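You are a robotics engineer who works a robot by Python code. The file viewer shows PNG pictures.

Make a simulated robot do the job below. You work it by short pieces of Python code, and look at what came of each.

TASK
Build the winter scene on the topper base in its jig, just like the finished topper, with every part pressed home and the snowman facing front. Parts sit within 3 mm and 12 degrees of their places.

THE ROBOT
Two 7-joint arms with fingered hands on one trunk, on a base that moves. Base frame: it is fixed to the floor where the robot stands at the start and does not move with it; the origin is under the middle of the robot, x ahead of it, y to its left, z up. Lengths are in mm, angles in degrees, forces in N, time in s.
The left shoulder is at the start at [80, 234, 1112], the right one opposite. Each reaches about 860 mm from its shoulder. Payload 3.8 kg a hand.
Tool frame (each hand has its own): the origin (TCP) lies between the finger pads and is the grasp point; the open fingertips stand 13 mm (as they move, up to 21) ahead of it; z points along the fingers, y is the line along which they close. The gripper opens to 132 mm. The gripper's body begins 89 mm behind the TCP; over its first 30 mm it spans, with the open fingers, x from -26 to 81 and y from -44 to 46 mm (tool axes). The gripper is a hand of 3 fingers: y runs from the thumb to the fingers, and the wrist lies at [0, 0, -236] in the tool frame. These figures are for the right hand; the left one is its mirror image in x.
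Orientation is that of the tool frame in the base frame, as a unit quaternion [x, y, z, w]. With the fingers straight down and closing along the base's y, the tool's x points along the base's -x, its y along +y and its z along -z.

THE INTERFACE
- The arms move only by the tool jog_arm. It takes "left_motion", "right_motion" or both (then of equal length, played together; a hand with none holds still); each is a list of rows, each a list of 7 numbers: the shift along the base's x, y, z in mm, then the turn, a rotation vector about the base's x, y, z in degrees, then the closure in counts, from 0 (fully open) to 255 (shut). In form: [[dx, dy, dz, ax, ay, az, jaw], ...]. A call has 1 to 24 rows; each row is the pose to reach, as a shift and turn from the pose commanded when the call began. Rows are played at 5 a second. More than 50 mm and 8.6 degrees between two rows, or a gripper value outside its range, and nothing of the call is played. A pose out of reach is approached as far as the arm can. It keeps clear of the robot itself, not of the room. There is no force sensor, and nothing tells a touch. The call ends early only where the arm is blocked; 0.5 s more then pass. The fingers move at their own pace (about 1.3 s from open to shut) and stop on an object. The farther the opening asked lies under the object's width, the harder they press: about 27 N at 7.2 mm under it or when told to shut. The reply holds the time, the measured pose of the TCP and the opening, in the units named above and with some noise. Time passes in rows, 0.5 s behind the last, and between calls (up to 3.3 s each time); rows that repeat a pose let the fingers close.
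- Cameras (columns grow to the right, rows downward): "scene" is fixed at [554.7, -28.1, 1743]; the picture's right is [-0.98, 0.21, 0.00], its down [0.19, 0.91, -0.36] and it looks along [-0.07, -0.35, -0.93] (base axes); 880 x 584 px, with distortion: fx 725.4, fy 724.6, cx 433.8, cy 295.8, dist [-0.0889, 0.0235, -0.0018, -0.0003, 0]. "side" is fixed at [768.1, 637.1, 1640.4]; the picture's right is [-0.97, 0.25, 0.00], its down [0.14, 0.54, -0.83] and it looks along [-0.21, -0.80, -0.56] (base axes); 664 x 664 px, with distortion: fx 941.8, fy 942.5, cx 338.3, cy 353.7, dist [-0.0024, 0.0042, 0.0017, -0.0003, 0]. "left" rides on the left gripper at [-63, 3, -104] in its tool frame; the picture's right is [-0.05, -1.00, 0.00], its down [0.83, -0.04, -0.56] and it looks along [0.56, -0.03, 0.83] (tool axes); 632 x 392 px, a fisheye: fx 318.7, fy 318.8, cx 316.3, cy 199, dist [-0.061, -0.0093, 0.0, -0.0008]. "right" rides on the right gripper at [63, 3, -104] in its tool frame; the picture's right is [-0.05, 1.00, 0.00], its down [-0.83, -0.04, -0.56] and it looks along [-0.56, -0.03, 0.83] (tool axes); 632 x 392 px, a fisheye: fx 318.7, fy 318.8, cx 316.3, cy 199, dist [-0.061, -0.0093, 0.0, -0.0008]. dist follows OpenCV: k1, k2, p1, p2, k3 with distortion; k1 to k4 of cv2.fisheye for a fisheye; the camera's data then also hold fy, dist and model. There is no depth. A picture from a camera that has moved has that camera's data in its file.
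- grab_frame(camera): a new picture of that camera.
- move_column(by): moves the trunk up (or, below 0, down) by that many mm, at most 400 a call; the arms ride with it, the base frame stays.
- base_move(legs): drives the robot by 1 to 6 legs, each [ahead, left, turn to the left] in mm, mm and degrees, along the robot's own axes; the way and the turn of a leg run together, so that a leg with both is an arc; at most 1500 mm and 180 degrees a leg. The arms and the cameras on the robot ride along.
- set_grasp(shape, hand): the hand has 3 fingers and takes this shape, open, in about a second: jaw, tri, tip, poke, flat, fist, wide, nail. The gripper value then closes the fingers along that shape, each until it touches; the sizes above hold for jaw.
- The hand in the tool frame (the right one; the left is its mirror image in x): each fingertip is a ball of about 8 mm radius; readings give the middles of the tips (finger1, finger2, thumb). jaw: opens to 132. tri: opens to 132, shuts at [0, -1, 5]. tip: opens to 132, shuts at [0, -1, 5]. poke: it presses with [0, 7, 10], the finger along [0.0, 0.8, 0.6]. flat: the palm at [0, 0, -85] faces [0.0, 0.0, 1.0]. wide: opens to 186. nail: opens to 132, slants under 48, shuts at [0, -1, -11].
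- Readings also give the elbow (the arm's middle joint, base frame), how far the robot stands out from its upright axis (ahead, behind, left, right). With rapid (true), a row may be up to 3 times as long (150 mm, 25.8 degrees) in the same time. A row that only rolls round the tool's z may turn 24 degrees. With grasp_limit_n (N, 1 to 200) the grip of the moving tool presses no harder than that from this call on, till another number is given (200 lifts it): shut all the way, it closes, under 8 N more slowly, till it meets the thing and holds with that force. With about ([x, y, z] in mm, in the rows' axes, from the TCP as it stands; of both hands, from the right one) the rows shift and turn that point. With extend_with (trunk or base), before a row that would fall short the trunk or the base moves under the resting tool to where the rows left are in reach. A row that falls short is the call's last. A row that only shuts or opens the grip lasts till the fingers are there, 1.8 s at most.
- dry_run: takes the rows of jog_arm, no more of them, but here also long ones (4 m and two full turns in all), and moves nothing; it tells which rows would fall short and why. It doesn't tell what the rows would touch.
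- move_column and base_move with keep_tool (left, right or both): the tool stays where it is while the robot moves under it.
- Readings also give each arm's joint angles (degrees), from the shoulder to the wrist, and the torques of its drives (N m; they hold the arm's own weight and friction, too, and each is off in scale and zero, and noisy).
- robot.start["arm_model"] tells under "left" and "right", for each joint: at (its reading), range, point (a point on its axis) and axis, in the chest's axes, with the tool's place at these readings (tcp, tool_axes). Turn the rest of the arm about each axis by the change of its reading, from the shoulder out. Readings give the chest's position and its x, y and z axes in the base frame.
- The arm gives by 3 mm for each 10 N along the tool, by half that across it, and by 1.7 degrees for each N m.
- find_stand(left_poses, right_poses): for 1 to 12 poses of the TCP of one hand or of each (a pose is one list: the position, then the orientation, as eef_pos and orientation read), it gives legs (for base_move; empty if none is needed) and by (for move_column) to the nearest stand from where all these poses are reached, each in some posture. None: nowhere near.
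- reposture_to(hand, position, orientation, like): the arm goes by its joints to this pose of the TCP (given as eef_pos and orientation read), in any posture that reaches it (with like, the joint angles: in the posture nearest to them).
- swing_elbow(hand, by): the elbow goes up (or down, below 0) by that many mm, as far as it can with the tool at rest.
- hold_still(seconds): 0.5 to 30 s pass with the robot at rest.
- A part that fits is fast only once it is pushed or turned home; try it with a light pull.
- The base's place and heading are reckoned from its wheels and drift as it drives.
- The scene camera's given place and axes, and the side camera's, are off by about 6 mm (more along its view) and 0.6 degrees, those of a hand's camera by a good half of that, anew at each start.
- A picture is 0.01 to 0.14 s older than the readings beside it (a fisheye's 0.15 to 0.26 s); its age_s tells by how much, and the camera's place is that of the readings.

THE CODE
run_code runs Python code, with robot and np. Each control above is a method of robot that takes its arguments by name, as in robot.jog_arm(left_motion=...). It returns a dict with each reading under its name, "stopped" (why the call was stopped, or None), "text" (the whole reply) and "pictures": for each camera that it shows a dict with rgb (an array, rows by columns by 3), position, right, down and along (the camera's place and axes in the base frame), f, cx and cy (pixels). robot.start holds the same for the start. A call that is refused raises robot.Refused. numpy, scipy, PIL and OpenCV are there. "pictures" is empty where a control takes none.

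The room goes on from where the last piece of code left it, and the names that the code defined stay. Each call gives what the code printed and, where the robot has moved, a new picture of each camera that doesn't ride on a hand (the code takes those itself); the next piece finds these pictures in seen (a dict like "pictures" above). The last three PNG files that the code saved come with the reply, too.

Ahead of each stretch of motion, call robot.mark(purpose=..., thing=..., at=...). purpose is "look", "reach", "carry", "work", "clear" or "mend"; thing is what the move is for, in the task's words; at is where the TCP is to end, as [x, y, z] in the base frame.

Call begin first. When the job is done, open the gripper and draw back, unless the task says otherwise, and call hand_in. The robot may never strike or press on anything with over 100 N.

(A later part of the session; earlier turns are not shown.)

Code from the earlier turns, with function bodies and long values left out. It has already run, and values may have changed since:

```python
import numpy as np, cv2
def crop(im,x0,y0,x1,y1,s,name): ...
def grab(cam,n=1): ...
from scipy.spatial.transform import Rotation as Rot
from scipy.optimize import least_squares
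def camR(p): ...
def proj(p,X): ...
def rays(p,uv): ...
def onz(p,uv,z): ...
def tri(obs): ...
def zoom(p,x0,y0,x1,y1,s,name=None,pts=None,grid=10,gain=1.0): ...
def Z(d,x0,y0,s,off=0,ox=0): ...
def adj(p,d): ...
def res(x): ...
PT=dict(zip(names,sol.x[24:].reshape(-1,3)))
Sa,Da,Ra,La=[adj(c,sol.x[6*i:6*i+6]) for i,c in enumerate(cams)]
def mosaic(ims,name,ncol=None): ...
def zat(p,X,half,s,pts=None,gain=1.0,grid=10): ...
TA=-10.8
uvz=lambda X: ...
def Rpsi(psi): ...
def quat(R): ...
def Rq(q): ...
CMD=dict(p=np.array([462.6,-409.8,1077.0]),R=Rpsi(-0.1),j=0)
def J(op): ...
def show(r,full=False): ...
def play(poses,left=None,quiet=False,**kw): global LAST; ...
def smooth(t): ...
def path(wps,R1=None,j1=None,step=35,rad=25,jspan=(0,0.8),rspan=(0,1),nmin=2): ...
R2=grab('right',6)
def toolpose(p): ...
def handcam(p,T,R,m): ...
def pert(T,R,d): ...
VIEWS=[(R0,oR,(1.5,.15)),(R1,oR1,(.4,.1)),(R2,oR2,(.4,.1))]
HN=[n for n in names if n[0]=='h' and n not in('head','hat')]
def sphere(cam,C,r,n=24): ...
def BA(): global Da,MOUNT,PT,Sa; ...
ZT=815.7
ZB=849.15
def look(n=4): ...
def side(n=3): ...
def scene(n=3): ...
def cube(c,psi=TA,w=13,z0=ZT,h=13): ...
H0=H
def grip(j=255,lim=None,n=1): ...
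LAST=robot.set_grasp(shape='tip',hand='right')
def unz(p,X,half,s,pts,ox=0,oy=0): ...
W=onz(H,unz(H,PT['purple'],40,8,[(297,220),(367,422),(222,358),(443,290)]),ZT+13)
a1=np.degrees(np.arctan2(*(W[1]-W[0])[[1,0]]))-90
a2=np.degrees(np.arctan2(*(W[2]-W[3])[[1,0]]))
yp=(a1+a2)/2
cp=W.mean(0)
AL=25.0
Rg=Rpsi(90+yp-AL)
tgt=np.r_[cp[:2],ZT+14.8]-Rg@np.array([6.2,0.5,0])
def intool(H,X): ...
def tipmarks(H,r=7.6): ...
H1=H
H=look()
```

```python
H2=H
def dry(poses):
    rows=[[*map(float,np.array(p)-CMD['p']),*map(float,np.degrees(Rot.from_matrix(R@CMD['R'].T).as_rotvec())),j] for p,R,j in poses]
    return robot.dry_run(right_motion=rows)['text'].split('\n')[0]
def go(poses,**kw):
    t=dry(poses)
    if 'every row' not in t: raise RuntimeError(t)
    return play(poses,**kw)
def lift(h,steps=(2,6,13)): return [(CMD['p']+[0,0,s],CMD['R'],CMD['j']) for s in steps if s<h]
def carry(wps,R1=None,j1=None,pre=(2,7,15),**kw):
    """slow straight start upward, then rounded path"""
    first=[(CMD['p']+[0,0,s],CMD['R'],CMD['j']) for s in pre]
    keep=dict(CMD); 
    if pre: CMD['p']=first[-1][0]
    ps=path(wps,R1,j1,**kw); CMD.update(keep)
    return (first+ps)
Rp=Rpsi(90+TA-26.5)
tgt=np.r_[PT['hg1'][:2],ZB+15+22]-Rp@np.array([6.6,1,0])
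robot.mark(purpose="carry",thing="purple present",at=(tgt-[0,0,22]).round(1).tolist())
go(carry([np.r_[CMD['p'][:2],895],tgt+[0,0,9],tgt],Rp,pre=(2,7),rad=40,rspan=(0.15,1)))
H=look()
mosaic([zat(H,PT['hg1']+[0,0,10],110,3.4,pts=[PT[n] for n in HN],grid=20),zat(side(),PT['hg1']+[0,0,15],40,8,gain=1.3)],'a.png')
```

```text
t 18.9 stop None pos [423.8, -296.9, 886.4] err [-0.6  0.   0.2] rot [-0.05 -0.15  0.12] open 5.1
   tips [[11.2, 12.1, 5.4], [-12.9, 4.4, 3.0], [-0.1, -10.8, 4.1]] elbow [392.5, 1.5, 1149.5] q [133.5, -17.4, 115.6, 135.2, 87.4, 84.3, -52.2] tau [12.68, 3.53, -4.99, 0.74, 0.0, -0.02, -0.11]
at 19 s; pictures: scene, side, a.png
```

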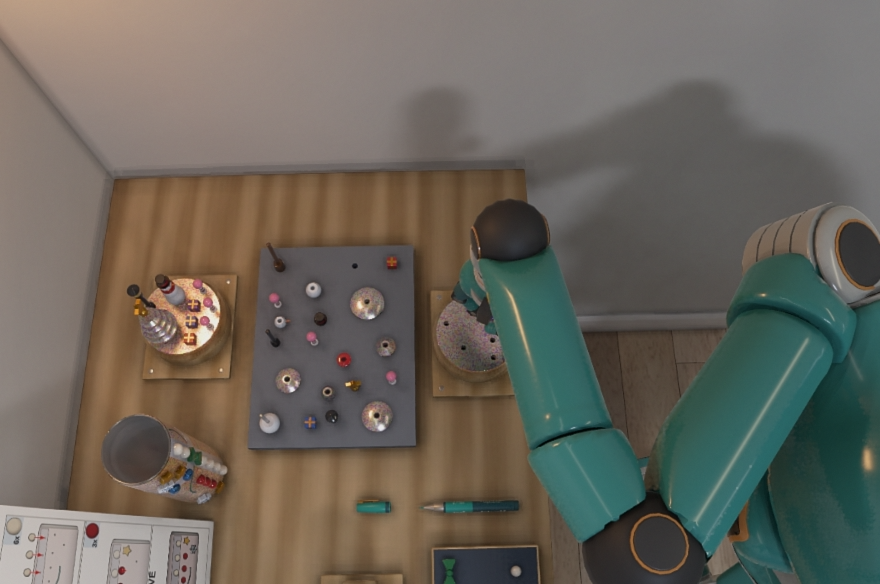

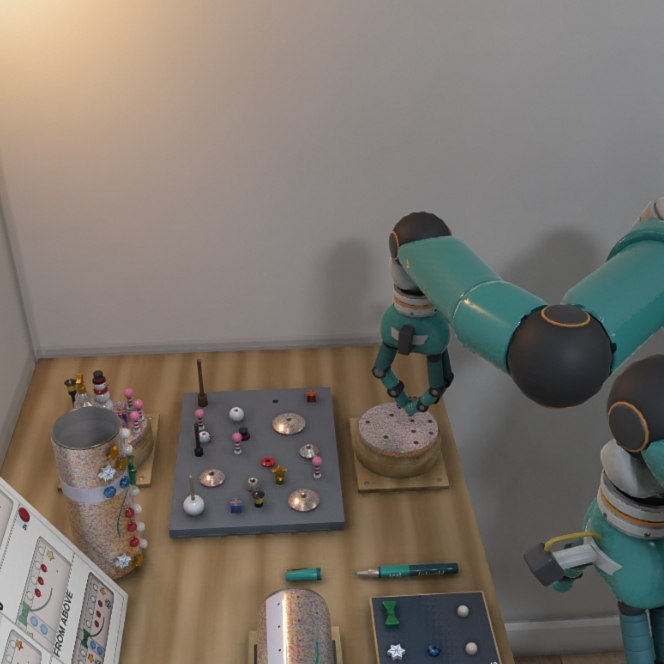

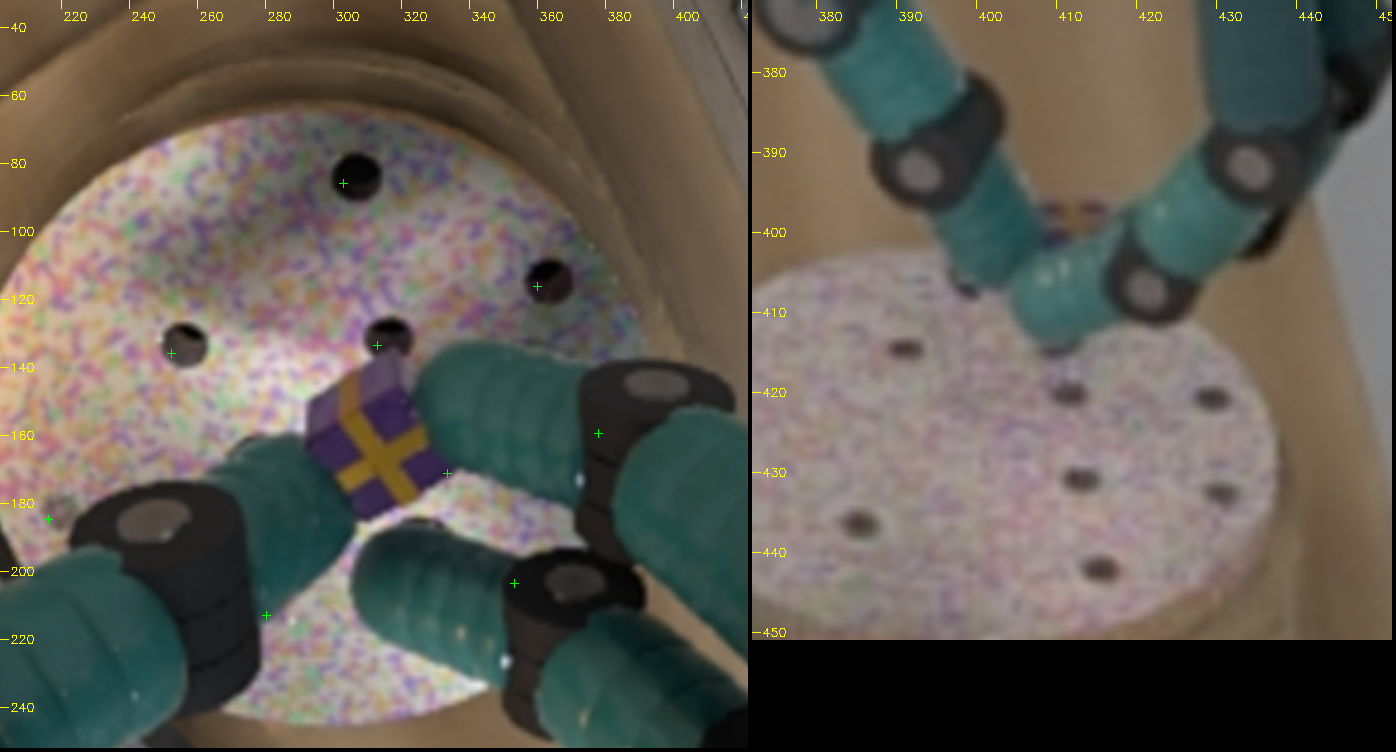

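```python
H3=H
def findhole(H,X,r=3.25,search=3.0,skip=None):
    """fit a circle of radius r in plane z=X[2]: bright outside, dark inside; returns world centre, pixel"""
    g=cv2.GaussianBlur(H['rgb'].astype(np.float32).mean(2),(0,0),0.6)
    from scipy.ndimage import map_coordinates as mc
    t=np.linspace(0,2*np.pi,48,endpoint=False);c=np.stack([np.cos(t),np.sin(t),0*t],1)
    def sc(d):
        C=X+[d[0],d[1],0]
        a=mc(g,proj(H,C+c*(r-0.4)).T[::-1],order=1);b=mc(g,proj(H,C+c*(r+0.4)).T[::-1],order=1)
        return np.mean(np.clip((b-a)/(b+a),-0.25,0.25))
    best=max(((sc((a,b)),a,b) for a in np.arange(-search,search+.1,.5) for b in np.arange(-search,search+.1,.5)))
    best=max(((sc((best[1]+a,best[2]+b)),best[1]+a,best[2]+b) for a in np.arange(-.5,.51,.1) for b in np.arange(-.5,.51,.1)))
    C=X+[best[1],best[2],0];return C,proj(H,C)[0],best[0]
o3={}
for n in ('hl1','hl2','hsnow','hg1','hlamp'):
    C,uv,q=findhole(H3,PT[n]);print(n,(C-PT[n]).round(2),uv.round(1),round(q,2));o3[n]=uv
def raw(H):  # picture with its own given pose
    return H['raw'] if 'raw' in H else None
# keep tool pose estimates instead of raw poses
_tp=toolpose
def toolpose(p): return (p['T'],p['R']) if 'T' in p else _tp(p)
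PTold=dict(PT)
uv0=unz(H0,PTold['purple'],55,6,[(341,309)])[0];print(uv0)
VIEWS+= [(H0,dict(purple=uv0),(.4,.1)),(H3,{k:v for k,v in o3.items() if k!='hlamp'},(.4,.1))]
s=BA()
for n in ('purple','red','blue','c1','c3','hg1','htree'): print(n,PT[n].round(1),(PT[n]-PTold[n]).round(1))
zoom(H3,285,120,345,195,12,'a.png',gain=1.2)
```

```text
hl1 [-1.4  0.5  0. ] [306.   84.8] 0.25
hl2 [-1.8  0.4  0. ] [363.5 114.6] 0.25
hsnow [-2.3  0.5  0. ] [256.3 133.7] 0.24
hg1 [-2.3  0.1  0. ] [316.6 130.9] 0.22
hlamp [-2.4 -0.4  0. ] [218.4 181.6] 0.03
[313.83333333 180.5       ]
rms 0.65
[[-4.64  9.81 -0.1  -0.01 -0.33  0.2 ]
 [ 0.67  7.04  4.56  0.22 -0.   -0.13]
 [-0.93  1.25 -2.4   0.27  0.03 -0.04]
 [ 0.51  1.7  -1.45  0.26  0.22 -0.09]
 [-0.6  -0.23 -0.    0.01 -0.    0.  ]
 [-0.3  -0.08  0.06 -0.01  0.01  0.01]
 [-0.36 -0.08 -0.87 -0.03  0.01 -0.  ]
 [ 0.34  0.28  0.19  0.   -0.    0.  ]
 [ 0.5  -0.13  0.16 -0.01 -0.02 -0.01]]
tip res [ 1.2 -2.   1.   0.6 -4.7  0.5  0.4  0.4  0.4 -0.4  0.1  1. ]
purple [ 581.9 -433.1  827.8] [-0.3 -0.3 -1.1]
red [ 530.5 -423.4  827.8] [-0.5 -0.3 -1.1]
blue [ 673.5 -226.4  827. ] [-0.1  0.7 -1.2]
c1 [ 707.2 -487.5  814.6] [ 0.3 -0.4 -1.1]
c3 [ 547.4 -171.2  814.6] [-0.6  0.9 -1.1]
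hg1 [ 418.3 -301.5  848.1] [-1.2  0.1 -1.1]
htree [ 463.1 -277.   848.1] [-0.9  0.4 -1.1]
at 19 s; pictures: a.png
```

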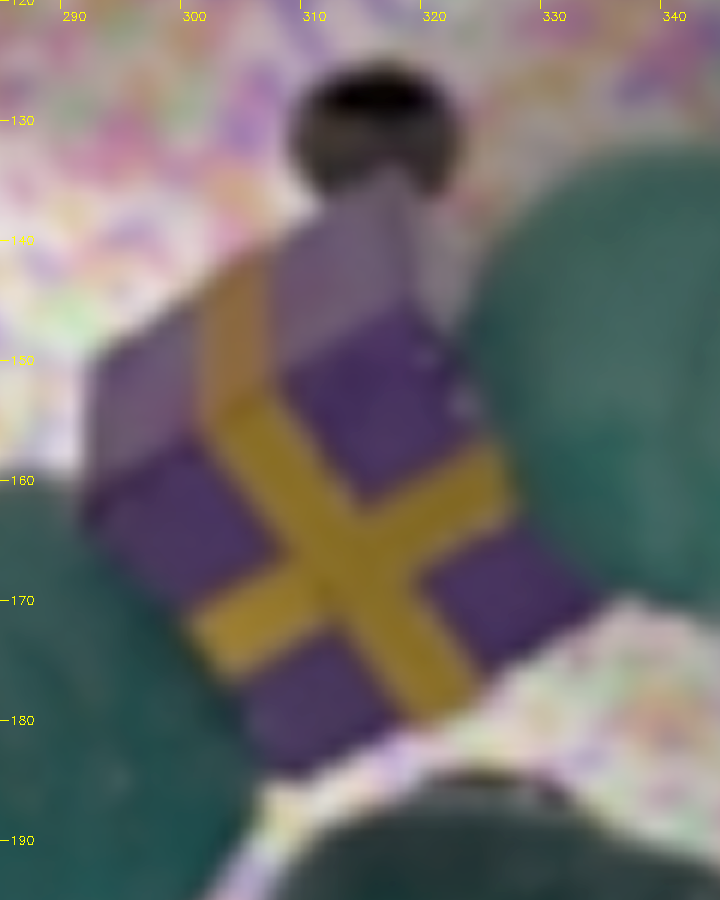

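```python
ZT=PT['c1'][2];ZB=PT['hg1'][2];print(ZT,ZB)
def recam(H):
    c=handcam(H,H['T'],H['R'],MOUNT);return c
TC=handcam(R2,np.zeros(3),np.eye(3),MOUNT)
# cube frame: origin bottom centre, z up (=-tool z), x toward the camera
def cubemodel(w=12.3,h=12.4):
    a=w/2;b=a+0.3;t=h+0.4
    return dict(rn=(b,0,t),rf=(-b,0,t),rl=(0,b,t),rr=(0,-b,t),nl=(a,a,h),nr=(a,-a,h),fr=(-a,-a,h),fl=(-a,a,h),bl=(a,a,0),br=(a,-a,0),rb=(b,0,0))
FL=np.diag([1.,-1,-1])
def fitcube(picks,ztool,zs=0.4,upright=False,yaw0=25):
    M=cubemodel();P=np.array([M[k] for k in picks]);uv=np.array(list(picks.values()))
    def pose(x): return x[:3],FL@Rot.from_euler('zxy',x[3:],degrees=True).as_matrix()
    def f(x):
        t,R=pose(x);return np.r_[((proj(TC,P@R.T+t)-uv)/0.4).ravel(),(x[2]-ztool)/zs,x[4:]/(0.1 if upright else 8)]
    s=least_squares(f,[6,0,ztool,yaw0,0,0]);print('fit',s.x.round(2),'rms',np.sqrt(np.mean(s.fun**2)).round(2));return pose(s.x)
p1=Z(dict(rn=(295,232),rf=(398,392),rl=(258,358),rr=(440,270),nl=(218,288),nr=(385,180),fr=(482,345),fl=(315,425),bl=(228,200),br=(388,118),rb=(302,158)),256,114,6)
p3=Z(dict(rn=(240,408),rf=(447,712),rl=(208,648),rr=(506,466),nl=(82,522),nr=(413,293),fr=(605,605),fl=(283,783),bl=(92,368),br=(395,158),rb=(236,256)),285,120,12)
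zt=H1['T'][2]-ZT;print(zt)
fitcube(p1,zt,upright=True);fitcube(p1,zt);fitcube(p1,zt,zs=5)
t,Rc=fitcube(p3,zt);fitcube(p3,zt,zs=5)
H3=recam(H3)
hole=onz(H3,o3['hg1'],ZB)[0]
peg=H3['T']+H3['R']@(t+Rc@[0,0,-8]);bot=H3['T']+H3['R']@t
print('hole',hole.round(2),'peg',peg.round(2),'bottom',bot.round(2))
Rw=H3['R']@Rc;print('axis',Rw[:,2].round(3),'yaw',np.degrees(np.arctan2(Rw[1,0],Rw[0,0]))+90)
```

```text
814.6037946824807 848.0573286021619
15.618901332329187
fit [ 6.93  0.93 14.9  27.25  0.    0.03] rms 1.47
fit [ 6.77  0.92 14.83 27.13  0.09  1.13] rms 1.42
fit [ 7.77  1.06 12.67 27.29 -0.2   1.53] rms 1.2
fit [ 6.09  0.28 15.66 29.82  2.62  1.44] rms 1.96
fit [ 6.03  0.27 15.79 29.82  2.63  1.42] rms 1.96
hole [ 417.64 -301.46  848.06] peg [ 419.97 -301.31  862.65] bottom [ 419.54 -301.24  870.64]
axis [-0.054  0.01   0.999] yaw -7.407423708182648
at 19 s; pictures: none, as the robot has not moved
```

```python
def align_rot(axis,dyaw=0,frac=1.0):
    ax=np.cross(axis,[0,0,1.]);return Rot.from_euler('z',dyaw,degrees=True).as_matrix()@Rot.from_rotvec(ax*frac).as_matrix()
def cmd_for(H,pt_world,goal,dR=np.eye(3)):
    """command pose that brings the carried point pt_world (as seen in H) to goal, with the turn dR"""
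    Tn=goal+dR@(H['T']-pt_world)
    return H['cmd']['p']+(Tn-H['T']),dR@H['cmd']['R']
dR=align_rot(Rw[:,2],-3.4,0.85)
pc,Rn=cmd_for(H3,peg,hole+[0,0,4],dR)
go(path([pc],Rn,step=6,nmin=4))
H=look()
def holes(H,ns):
    d=[]
    for n in ns:
        C,uv,q=findhole(H,PT[n]);print(n,(C-PT[n]).round(2),round(q,2))
        if q>0.15:d.append(C-PT[n])
    return np.mean(d,0)
off=holes(H,('hl1','hl2','hsnow'));print('before');off3=holes(H3,('hl1','hl2','hsnow'))
hole2=hole+off-off3
peg=H['T']+H['R']@(t+Rc@[0,0,-8]);print('hole',hole2.round(2),'peg',peg.round(2))
M=np.array(list(cubemodel().values()))
mosaic([zoom(H,270,110,360,200,7,pts=proj(TC,M@Rc.T+t)),zat(side(),PT['hg1']+[0,0,10],30,10,gain=1.3),zat(scene(),PT['hg1']+[0,0,10],15,10,gain=1.5)],'a.png')
```

```text
t 20.0 stop None pos [423.2, -298.5, 875.3] err [-0.2 -1.  -0.1] rot [-0.12 -0.09  0.24] open 5.1
   tips [[11.2, 12.1, 5.4], [-12.9, 4.4, 3.0], [-0.1, -10.8, 4.1]] elbow [394.4, -3.2, 1144.4] q [131.7, -16.7, 116.3, 133.1, 86.6, 84.5, -47.8] tau [13.38, 2.49, -5.72, 0.76, 0.01, -0.11, -0.01]
hl1 [ 0.2 -0.6  0. ] 0.25
hl2 [ 0.2 -0.2  0. ] 0.25
hsnow [-0.1 -0.5  0. ] 0.23
before
hl1 [-0.4  0.3  0. ] 0.25
hl2 [-0.5  0.1  0. ] 0.25
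hsnow [-0.6  0.1  0. ] 0.24
hole [ 418.24 -302.06  848.06] peg [ 418.02 -302.01  851.7 ]
at 20 s; pictures: scene, side, a.png
```

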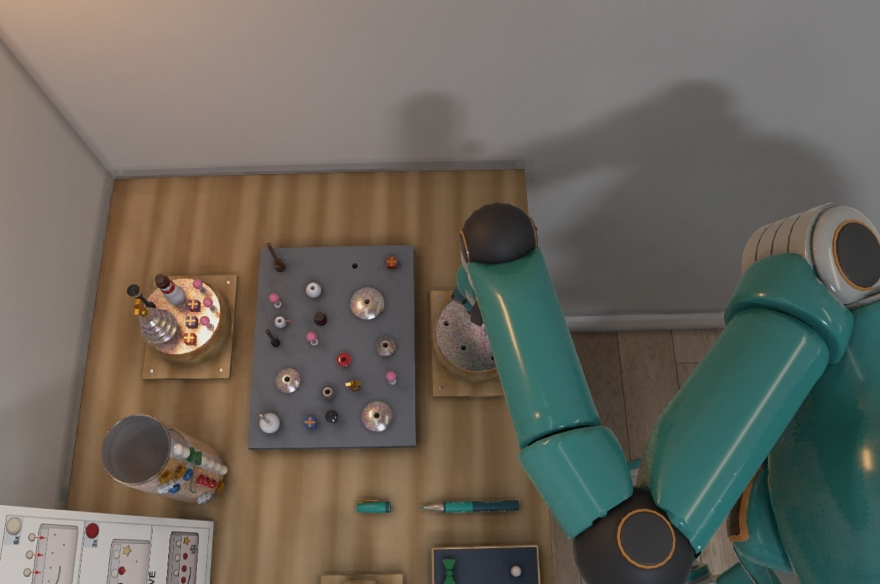

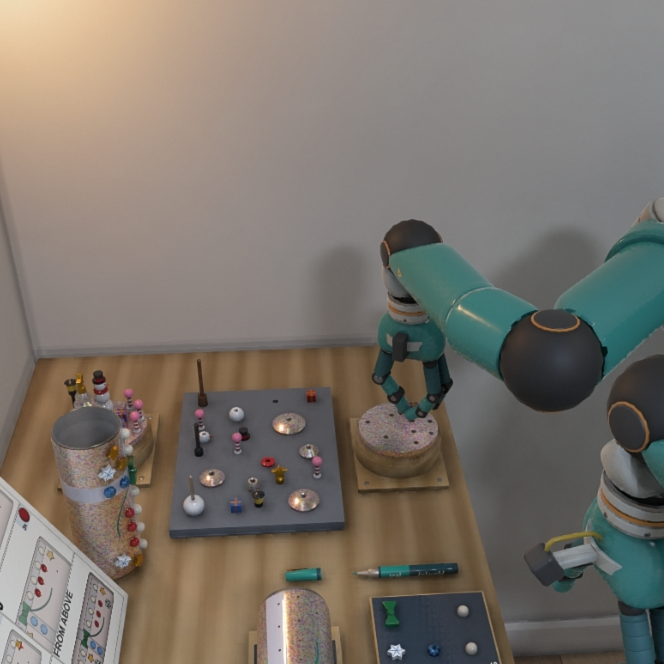

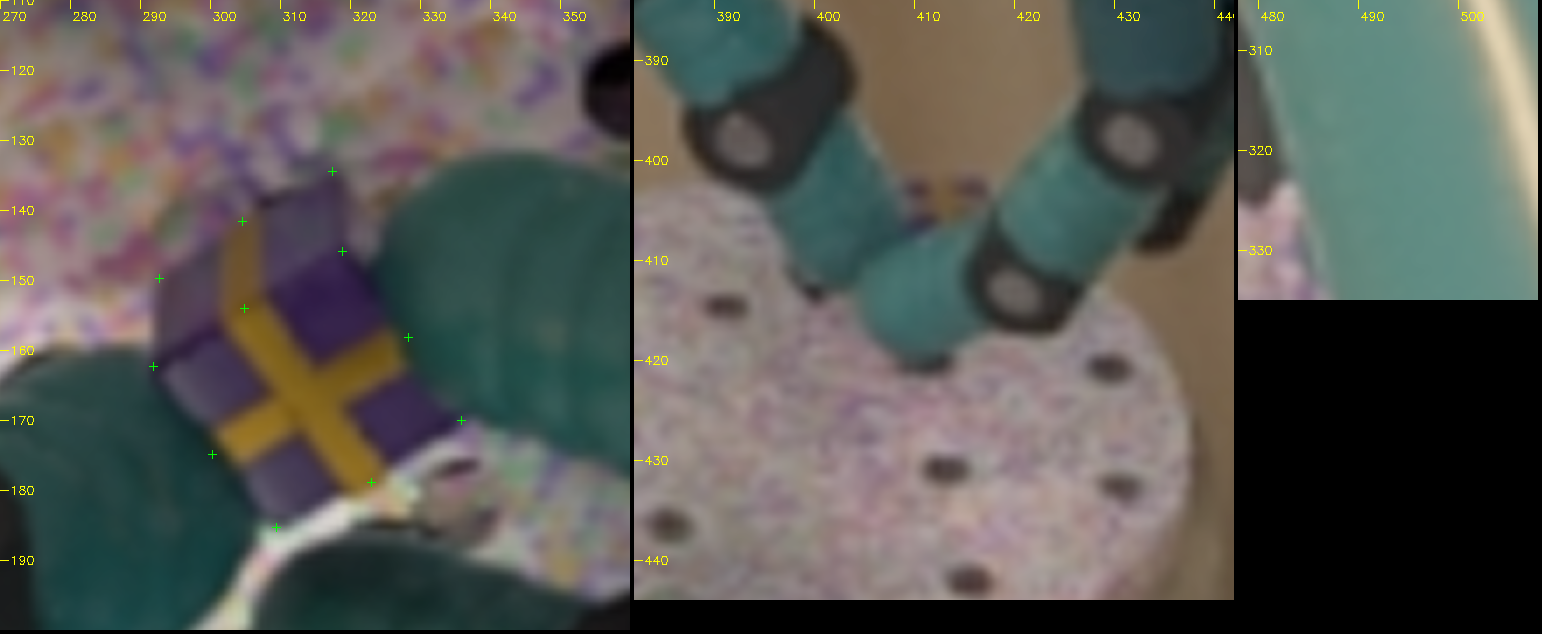

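```python
H4=H
p=CMD['p']+np.r_[(hole2-peg)[:2],0]
play([(p-[0,0,d],CMD['R'],255) for d in (2,4.5,7,9,10.5,11.6)])
H=look();off=holes(H,('hl1','hl2','hsnow'))
print('bottom',(H['T']+H['R']@t).round(2),ZB)
mosaic([zoom(H,270,110,360,200,7,pts=proj(TC,M@Rc.T+t)),zat(side(),PT['hg1']+[0,0,10],30,10,gain=1.3)],'a.png')
```

```text
t 21.7 stop None pos [422.0, -298.5, 864.0] err [-1.6 -0.9  0.2] rot [-0.12 -0.09  0.24] open 3.2
   tips [[11.8, 8.4, 4.0], [-11.8, 2.9, 4.3], [0.5, -7.9, 3.1]] elbow [393.8, -1.5, 1132.2] q [130.4, -17.1, 117.3, 133.1, 88.6, 84.0, -47.8] tau [13.04, 2.98, -4.82, 1.38, -0.06, -0.05, -0.03]
hl1 [ 0.  -0.6  0. ] 0.25
hl2 [-0.2 -0.6  0. ] 0.23
hsnow [-0.1 -0.8  0. ] 0.2
bottom [ 417.5  -302.25  848.59] 848.0573286021619
at 22 s; pictures: scene, side, a.png
```

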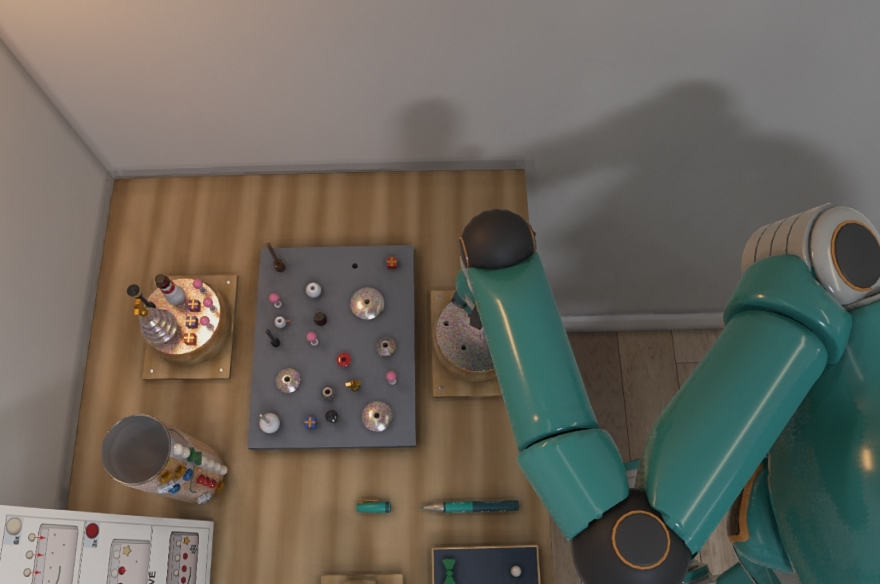

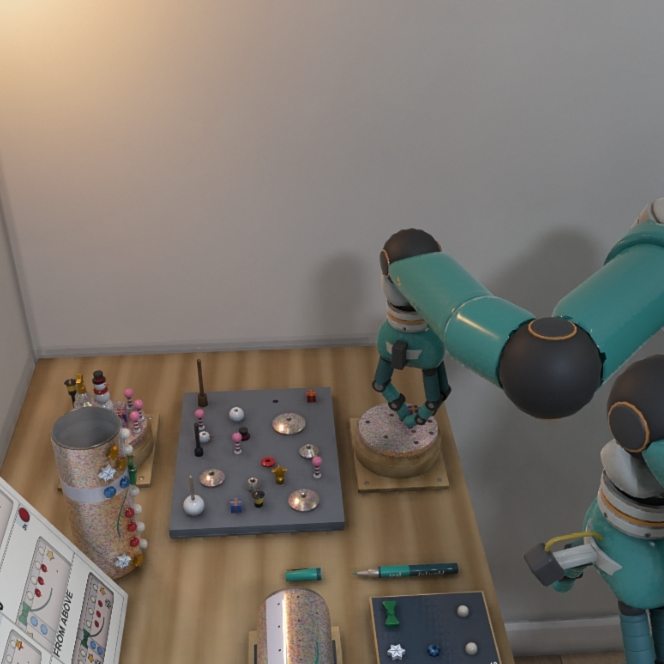

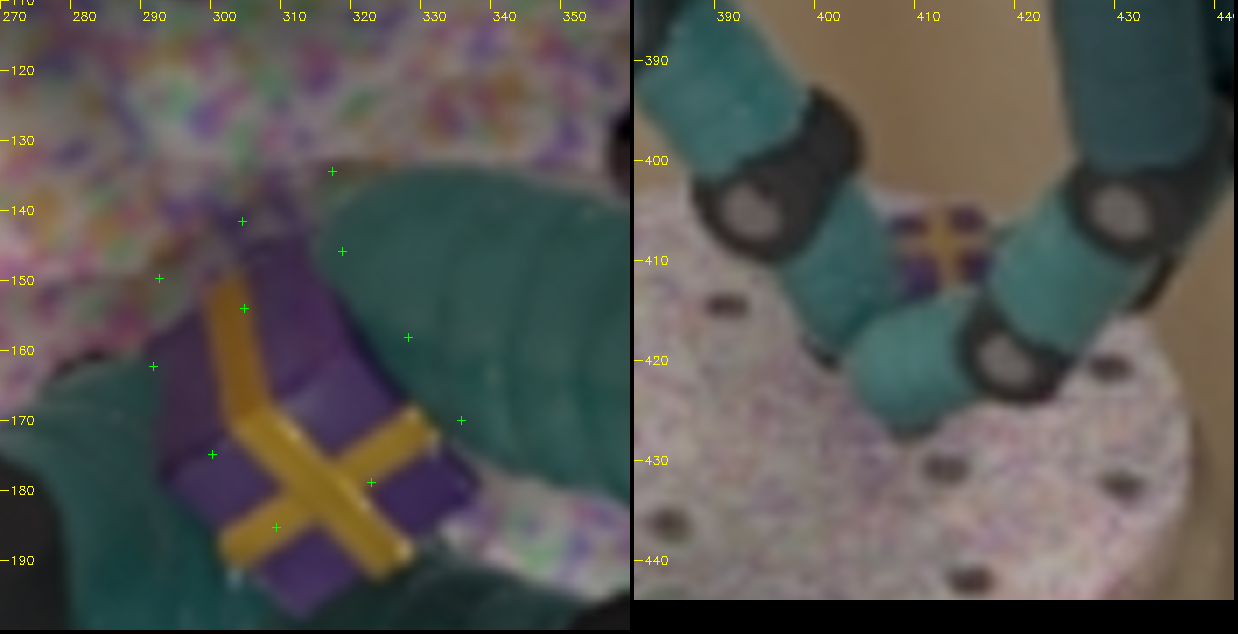

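```python
H5=H;D5=side()
p5=Z(dict(rn=(250,412),rf=(397,565),rl=(228,553),rr=(427,420),nl=(163,470),nr=(335,350),fr=(482,490),fl=(303,615),bl=(148,340),br=(302,232),rb=(222,283)),270,110,7)
t5,R5=fitcube(p5,9,zs=8)
W=lambda H,x:H['T']+H['R']@x
hole5=PT['hg1']+off+[-0.0,0.0,0]
print('hole',hole5.round(1),'bottom',W(H,t5).round(1),'top',W(H,t5+R5@[0,0,12.8]).round(1),'peg8',W(H,t5+R5@[0,0,-8]).round(1),'axis',(H['R']@R5)[:,2].round(3))
print(tri([(H,np.mean([p5[k] for k in('rn','rf','rl','rr')],0)),(Da,np.array([412.9,408.3]))]))
Mw=np.array([W(H,t5+R5@m) for m in M])
mosaic([zoom(H,240,90,380,220,5,pts=proj(H,Mw),gain=1.6),zat(D5,PT['hg1']+[0,0,10],20,16,pts=Mw,gain=1.5)],'a.png')
```

```text
fit [ 6.090e+00 -1.000e-02  8.560e+00  3.447e+01  7.210e+00 -7.020e+00] rms 1.86
hole [ 418.2 -302.1  848.1] bottom [ 418.  -302.5  855.7] top [ 418.4 -300.4  868.3] peg8 [ 417.8 -303.8  847.8] axis [0.027 0.166 0.986]
(array([ 417.93341369, -300.52391742,  868.93802782]), [array([ 0.2, -0.1]), array([-0.1, -0. ])])
at 22 s; pictures: a.png
```

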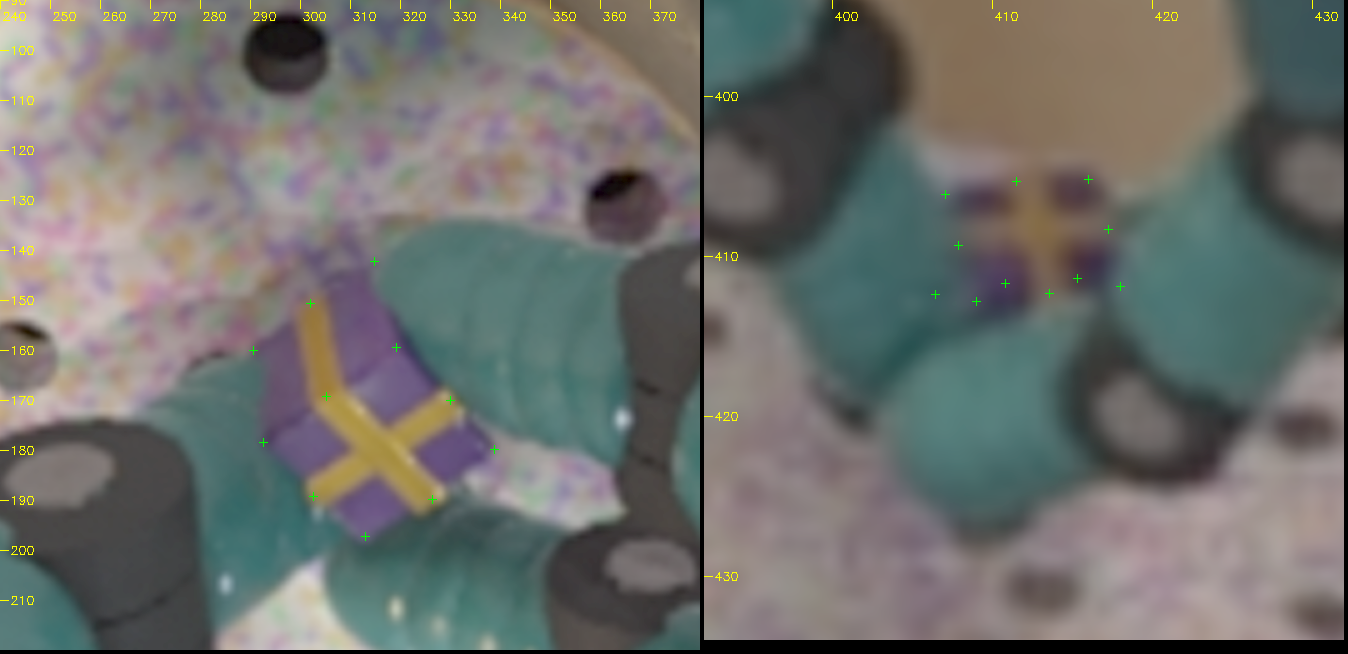

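```python
def tipm(H,cam,rs=(7.6,7.6,8.6)):
    return np.vstack([sphere(cam,H['T']+H['R']@np.array(c,float),r,16) for c,r in zip(H['st']['right_fingertips'],rs)])
H=look(8);D5=side(8)
mosaic([zoom(H,240,110,380,240,5,pts=proj(H,tipm(H,H)),gain=1.8),zat(D5,PT['hg1']+[0,0,10],22,15,pts=tipm(H,D5),gain=1.6)],'a.png')
mosaic([zoom(H5,270,120,360,220,7,gain=2.0),zoom(H,270,120,360,220,7,gain=2.0)],'b.png')
print(LAST['text'])
```

```text
time_s: 21.7
left_eef_pos: [444.2, 231.1, 1035.4]
left_orientation: [-0.001, 1.0, -0.001, 0.001]
left_opening: 132.1
left_shape: jaw
left_fingertips: [[-12.0, 74.3, 4.8], [12.4, 74.3, 5.2], [-0.1, -75.2, 4.5]]
left_joint angles: [115.3, 81.7, -59.3, 124.6, -63.9, 100.8, -16.2]
left_joint torques: [10.72, 2.46, 4.75, -1.79, -0.13, -0.03, -0.23]
left_elbow: [339.2, 501.3, 1205.2]
right_eef_pos: [422.0, -298.5, 864.0]
right_orientation: [-0.419, 0.908, 0.013, -0.018]
right_opening: 3.2
right_shape: tip
right_fingertips: [[11.8, 8.4, 4.0], [-11.8, 2.9, 4.3], [0.5, -7.9, 3.1]]
right_joint angles: [130.4, -17.1, 117.3, 133.1, 88.6, 84.0, -47.8]
right_joint torques: [13.04, 2.98, -4.82, 1.38, -0.06, -0.05, -0.03]
right_elbow: [393.8, -1.5, 1132.2]
right joints allow a turn about the tool's z of: [220.0, -120.0]
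trunk travel left (down, up): [-400.0, 82.0]
robot x, y, heading: [67.3, 25.0, -0.2]
stands out: [466.0, 280.0, 542.0, 394.0]
chest position: [99.4, 25.0, 1102.3]
chest axes: [[0.9157, 0.0014, -0.4018], [-0.0015, 1.0, -0.0001], [0.4018, 0.0007, 0.9157]]
at 22 s; pictures: a.png, b.png
```

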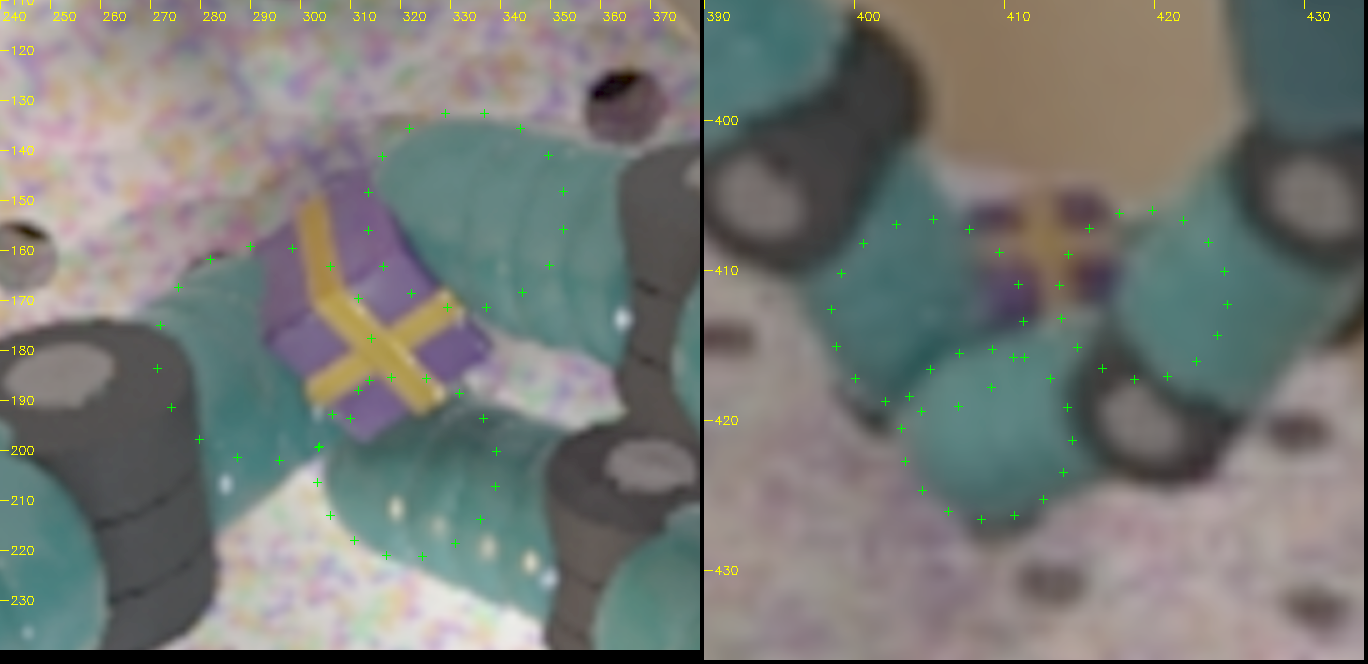

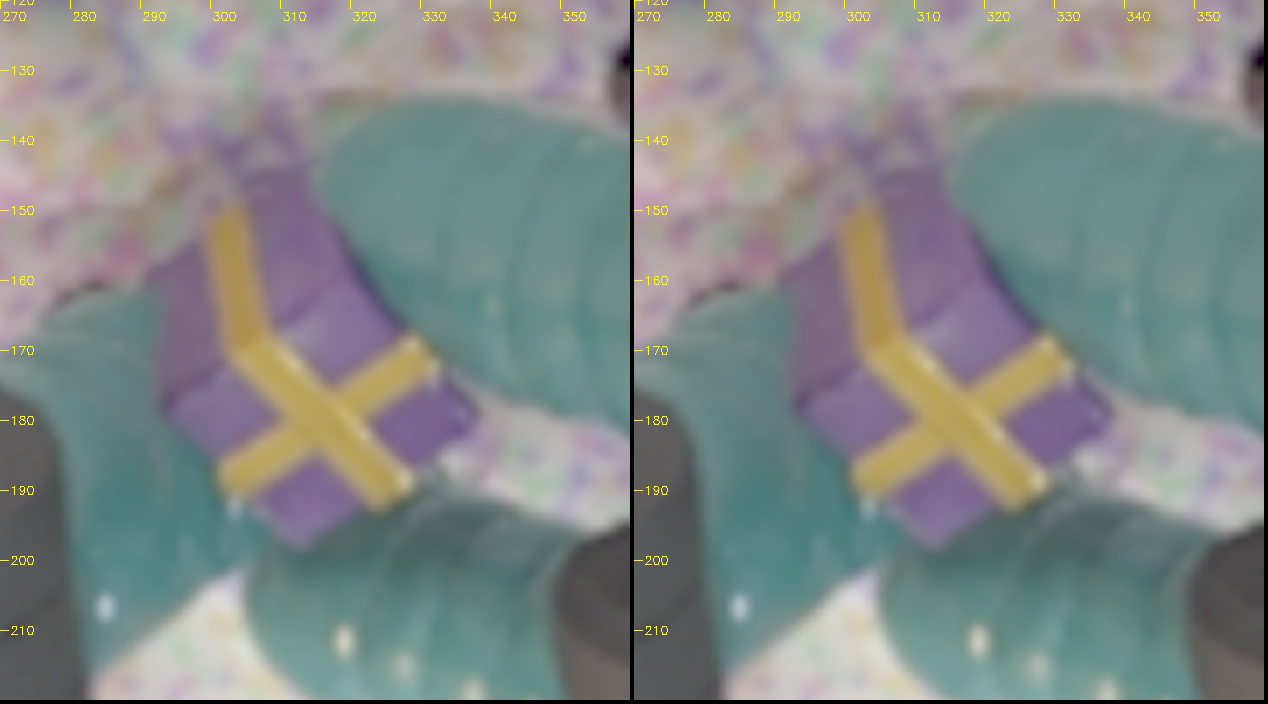

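```python
def ring(C,r,n=16,Rm=np.eye(3)):
    t=np.linspace(0,2*np.pi,n,endpoint=False);return C+(np.stack([np.cos(t),np.sin(t),0*t],1)*r)@Rm.T
S5=scene(8)
a=zoom(H,285,125,330,170,12,gain=1.5);b=zoom(H,285,125,330,170,12,gain=1.5,pts=proj(H,np.vstack([ring(hole5,3.25),W(H,t5+R5@[0,0,-8])])))
th=np.r_[PT['purple'][:2],ZT]
mosaic([a,b,zat(S5,th,12,22,pts=ring(th,3.25,8)),zat(D5,th,12,22,pts=ring(th,3.25,8))],'a.png',2)
zoom(H3,240,70,380,150,8,'b.png',gain=1.8)
```

```text
at 22 s; pictures: a.png, b.png
```

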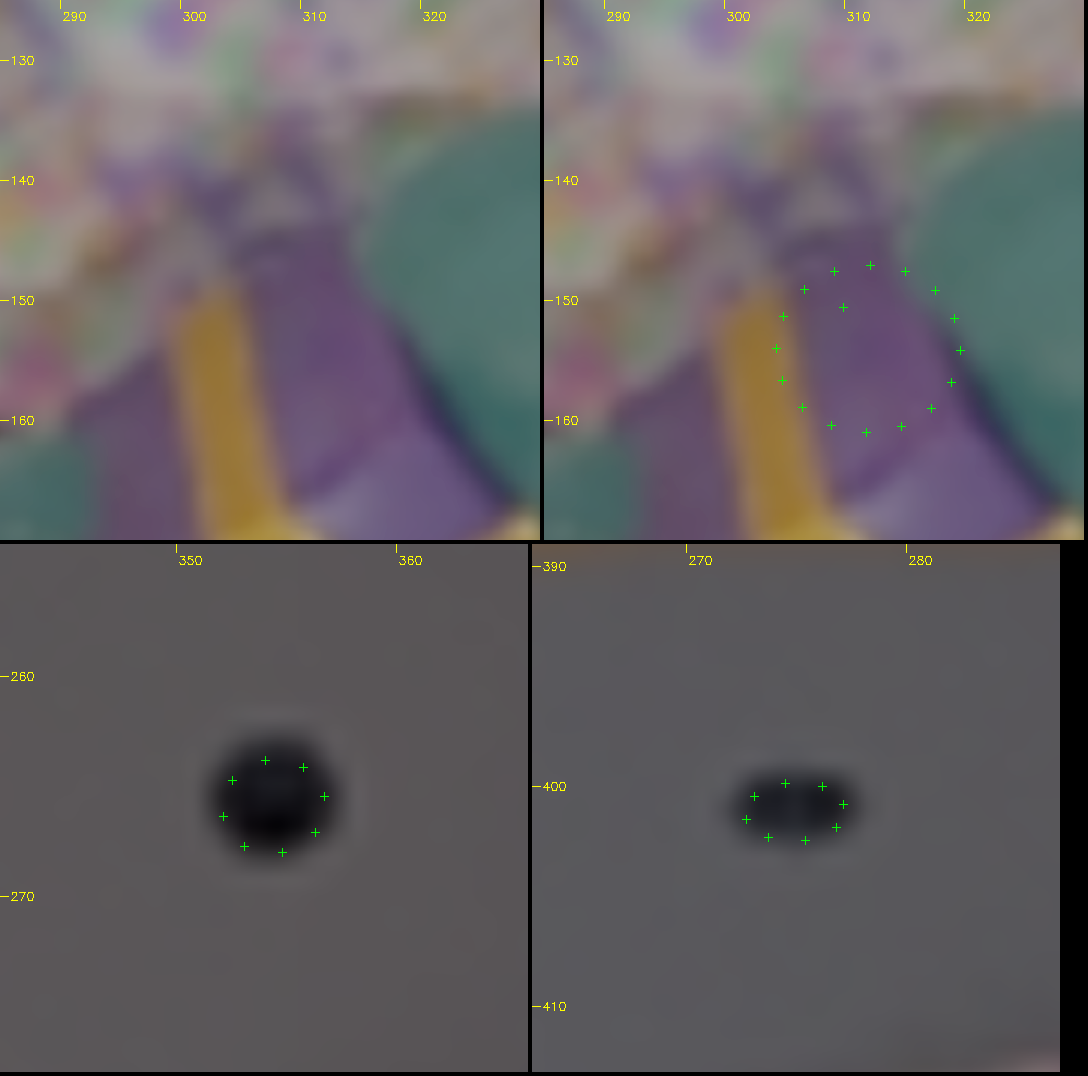

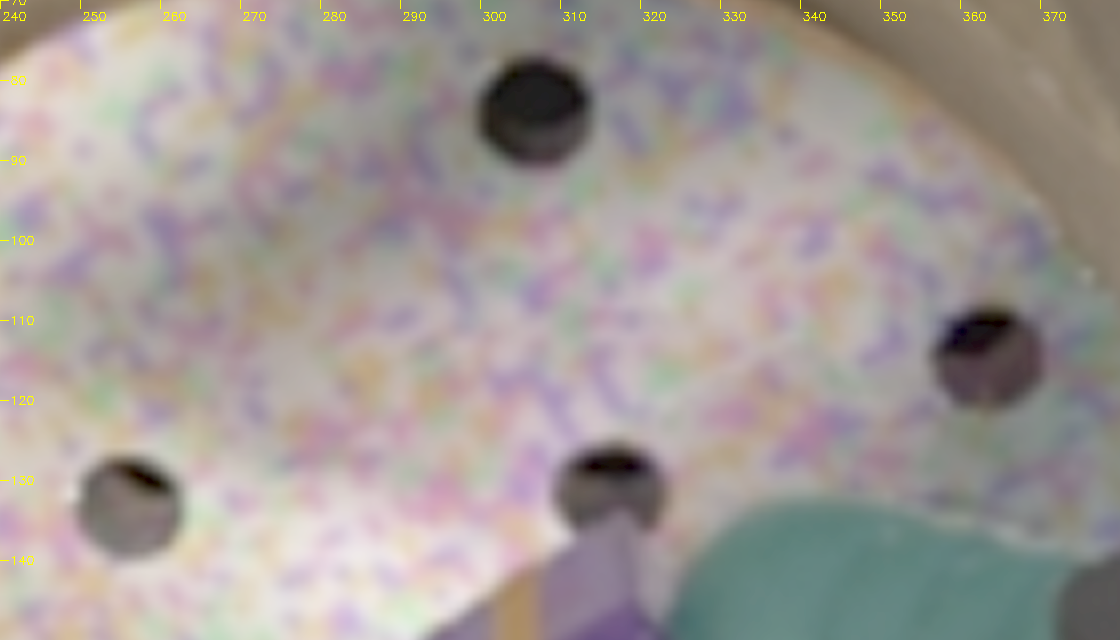

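```python
ztop=868.9
t5,R5=fitcube(p5,H5['T'][2]-ztop+12.8*0.99,zs=0.3)
Rw=H5['R']@R5;peg=W(H5,t5+R5@[0,0,-8]);print(peg.round(2),hole5.round(2),Rw[:,2].round(3))
yaw=np.degrees(np.arctan2(Rw[1,0],Rw[0,0]))+90;print(yaw)
dR=align_rot(Rw[:,2],TA-yaw)
pc,Rn=cmd_for(H5,peg,hole5+[0,0,2.0],dR)
robot.mark(purpose="mend",thing="purple present",at=pc.round(1).tolist())
go([(CMD['p']+[0,0,2],CMD['R'],255)]+[(CMD['p']+[0,0,2]+(pc-CMD['p']-[0,0,2])*f,Rot.from_rotvec(Rot.from_matrix(dR).as_rotvec()*f).as_matrix()@CMD['R'],255) for f in(0.2,0.5,0.8,1)])
H=look(6);D=side(6)
off=holes(H,('hl1','hl2','hsnow'))
Mw=np.array([W(H,t5+R5@m) for m in M])
mosaic([zoom(H,275,125,355,215,8,pts=proj(H,Mw),gain=1.6),zat(D,PT['hg1']+[0,0,10],20,16,gain=1.5)],'a.png')
```

```text
fit [ 6.390e+00  2.000e-02  8.000e+00  3.453e+01  7.140e+00 -6.970e+00] rms 1.87
[ 417.62 -304.02  848.35] [ 418.24 -302.12  848.06] [0.027 0.165 0.986]
-5.29019864971319
t 23.2 stop None pos [424.9, -298.7, 866.1] err [ 0.8  0.1 -0.3] rot [ 0.1  -0.29  0.18] open 3.1
   tips [[12.1, 9.6, 4.0], [-11.8, 2.9, 4.3], [0.5, -7.9, 3.1]] elbow [423.7, -50.6, 1153.2] q [130.6, -7.3, 119.3, 131.5, 88.8, 89.1, -49.9] tau [14.01, 2.89, -5.43, 0.84, -0.02, 0.25, -0.12]
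hl1 [-0.3  0.6  0. ] 0.24
hl2 [-0.1  0.6  0. ] 0.2
hsnow [0.1 0.5 0. ] 0.13
at 23 s; pictures: scene, side, a.png
```

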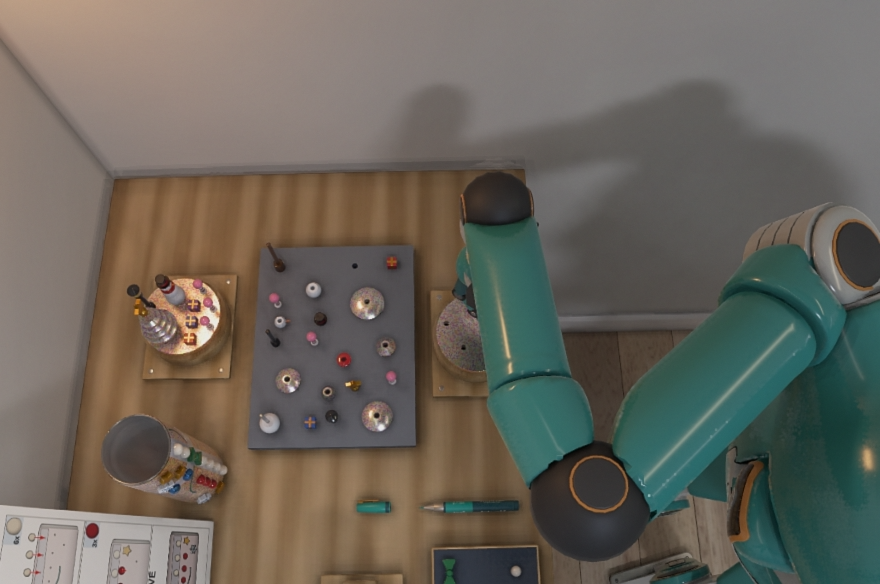

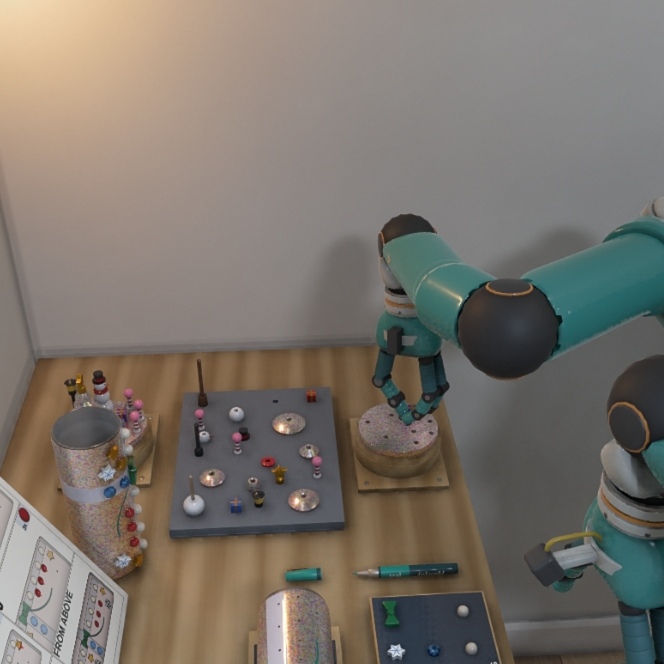

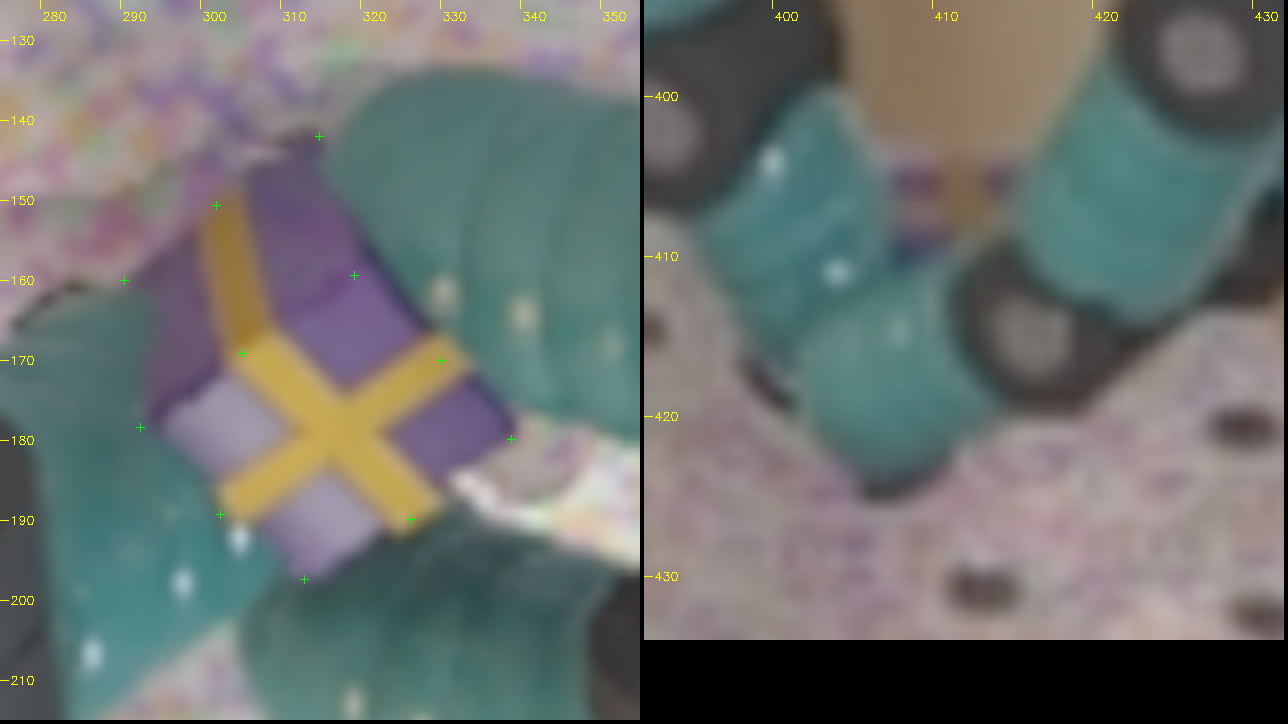

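```python
from scipy.ndimage import map_coordinates as mc, gaussian_filter as gf
H6=H
p0_=Z(dict(rn=(337,222),rf=(347,395),rl=(240,314),rr=(445,304),rb=(336,138)),257,129,6)
p6=Z(dict(rn=(250,347),rf=(420,518),rl=(229,504),rr=(456,348),rb=(219,203)),275,125,8)
KS=('rn','rf','rl','rr','rb')
def rib(b,t): return np.array([(b,0,t),(-b,0,t),(0,b,t),(0,-b,t),(b,0,0)])
for Hh,pk,y0 in((H0,p0_,0),(H1,p1,27)):
    c=recam(Hh)
    def f(x): return (proj(c,rib(x[3],x[4])@Rot.from_euler('z',x[2],degrees=True).as_matrix().T+[x[0],x[1],ZT])-np.array([pk[k] for k in KS])).ravel()
    s=least_squares(f,[582,-433,-100,6.4,13]);print(s.x.round(2),s.fun.round(2))
def chroma(im):
    a=np.log(im.astype(np.float32)+8);return np.stack([a[...,1]-0.5*(a[...,0]+a[...,2]),a[...,0]-a[...,2]],-1)
BC=np.array([438.5,-288.0,ZB]);GS=0.4
gx,gy=np.meshgrid(np.arange(-48,48.01,GS),np.arange(-48,48.01,GS));GRID=np.stack([gx,gy,0*gx],-1)+BC
def ortho(c):
    uv=proj(c,GRID.reshape(-1,3)).astype(np.float32).reshape(*gx.shape,2)
    return cv2.remap(c['rgb'],uv[...,0],uv[...,1],cv2.INTER_CUBIC)
H3=recam(H3);H4=recam(H4)
mosaic([cv2.resize(ortho(c),None,fx=2,fy=2) for c in (H3,H4,H6)],'a.png')
```

```text
[ 581.6  -432.88 -100.64    6.69   12.29] [-0.19 -0.33  0.1   0.01  0.09  0.12 -0.22  0.2   0.24  0.  ]
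[ 580.59 -432.11  -84.38    6.73   12.09] [ 0.11 -0.   -0.08  0.13  0.05  0.03 -0.06 -0.16 -0.02 -0.  ]
at 23 s; pictures: a.png
```

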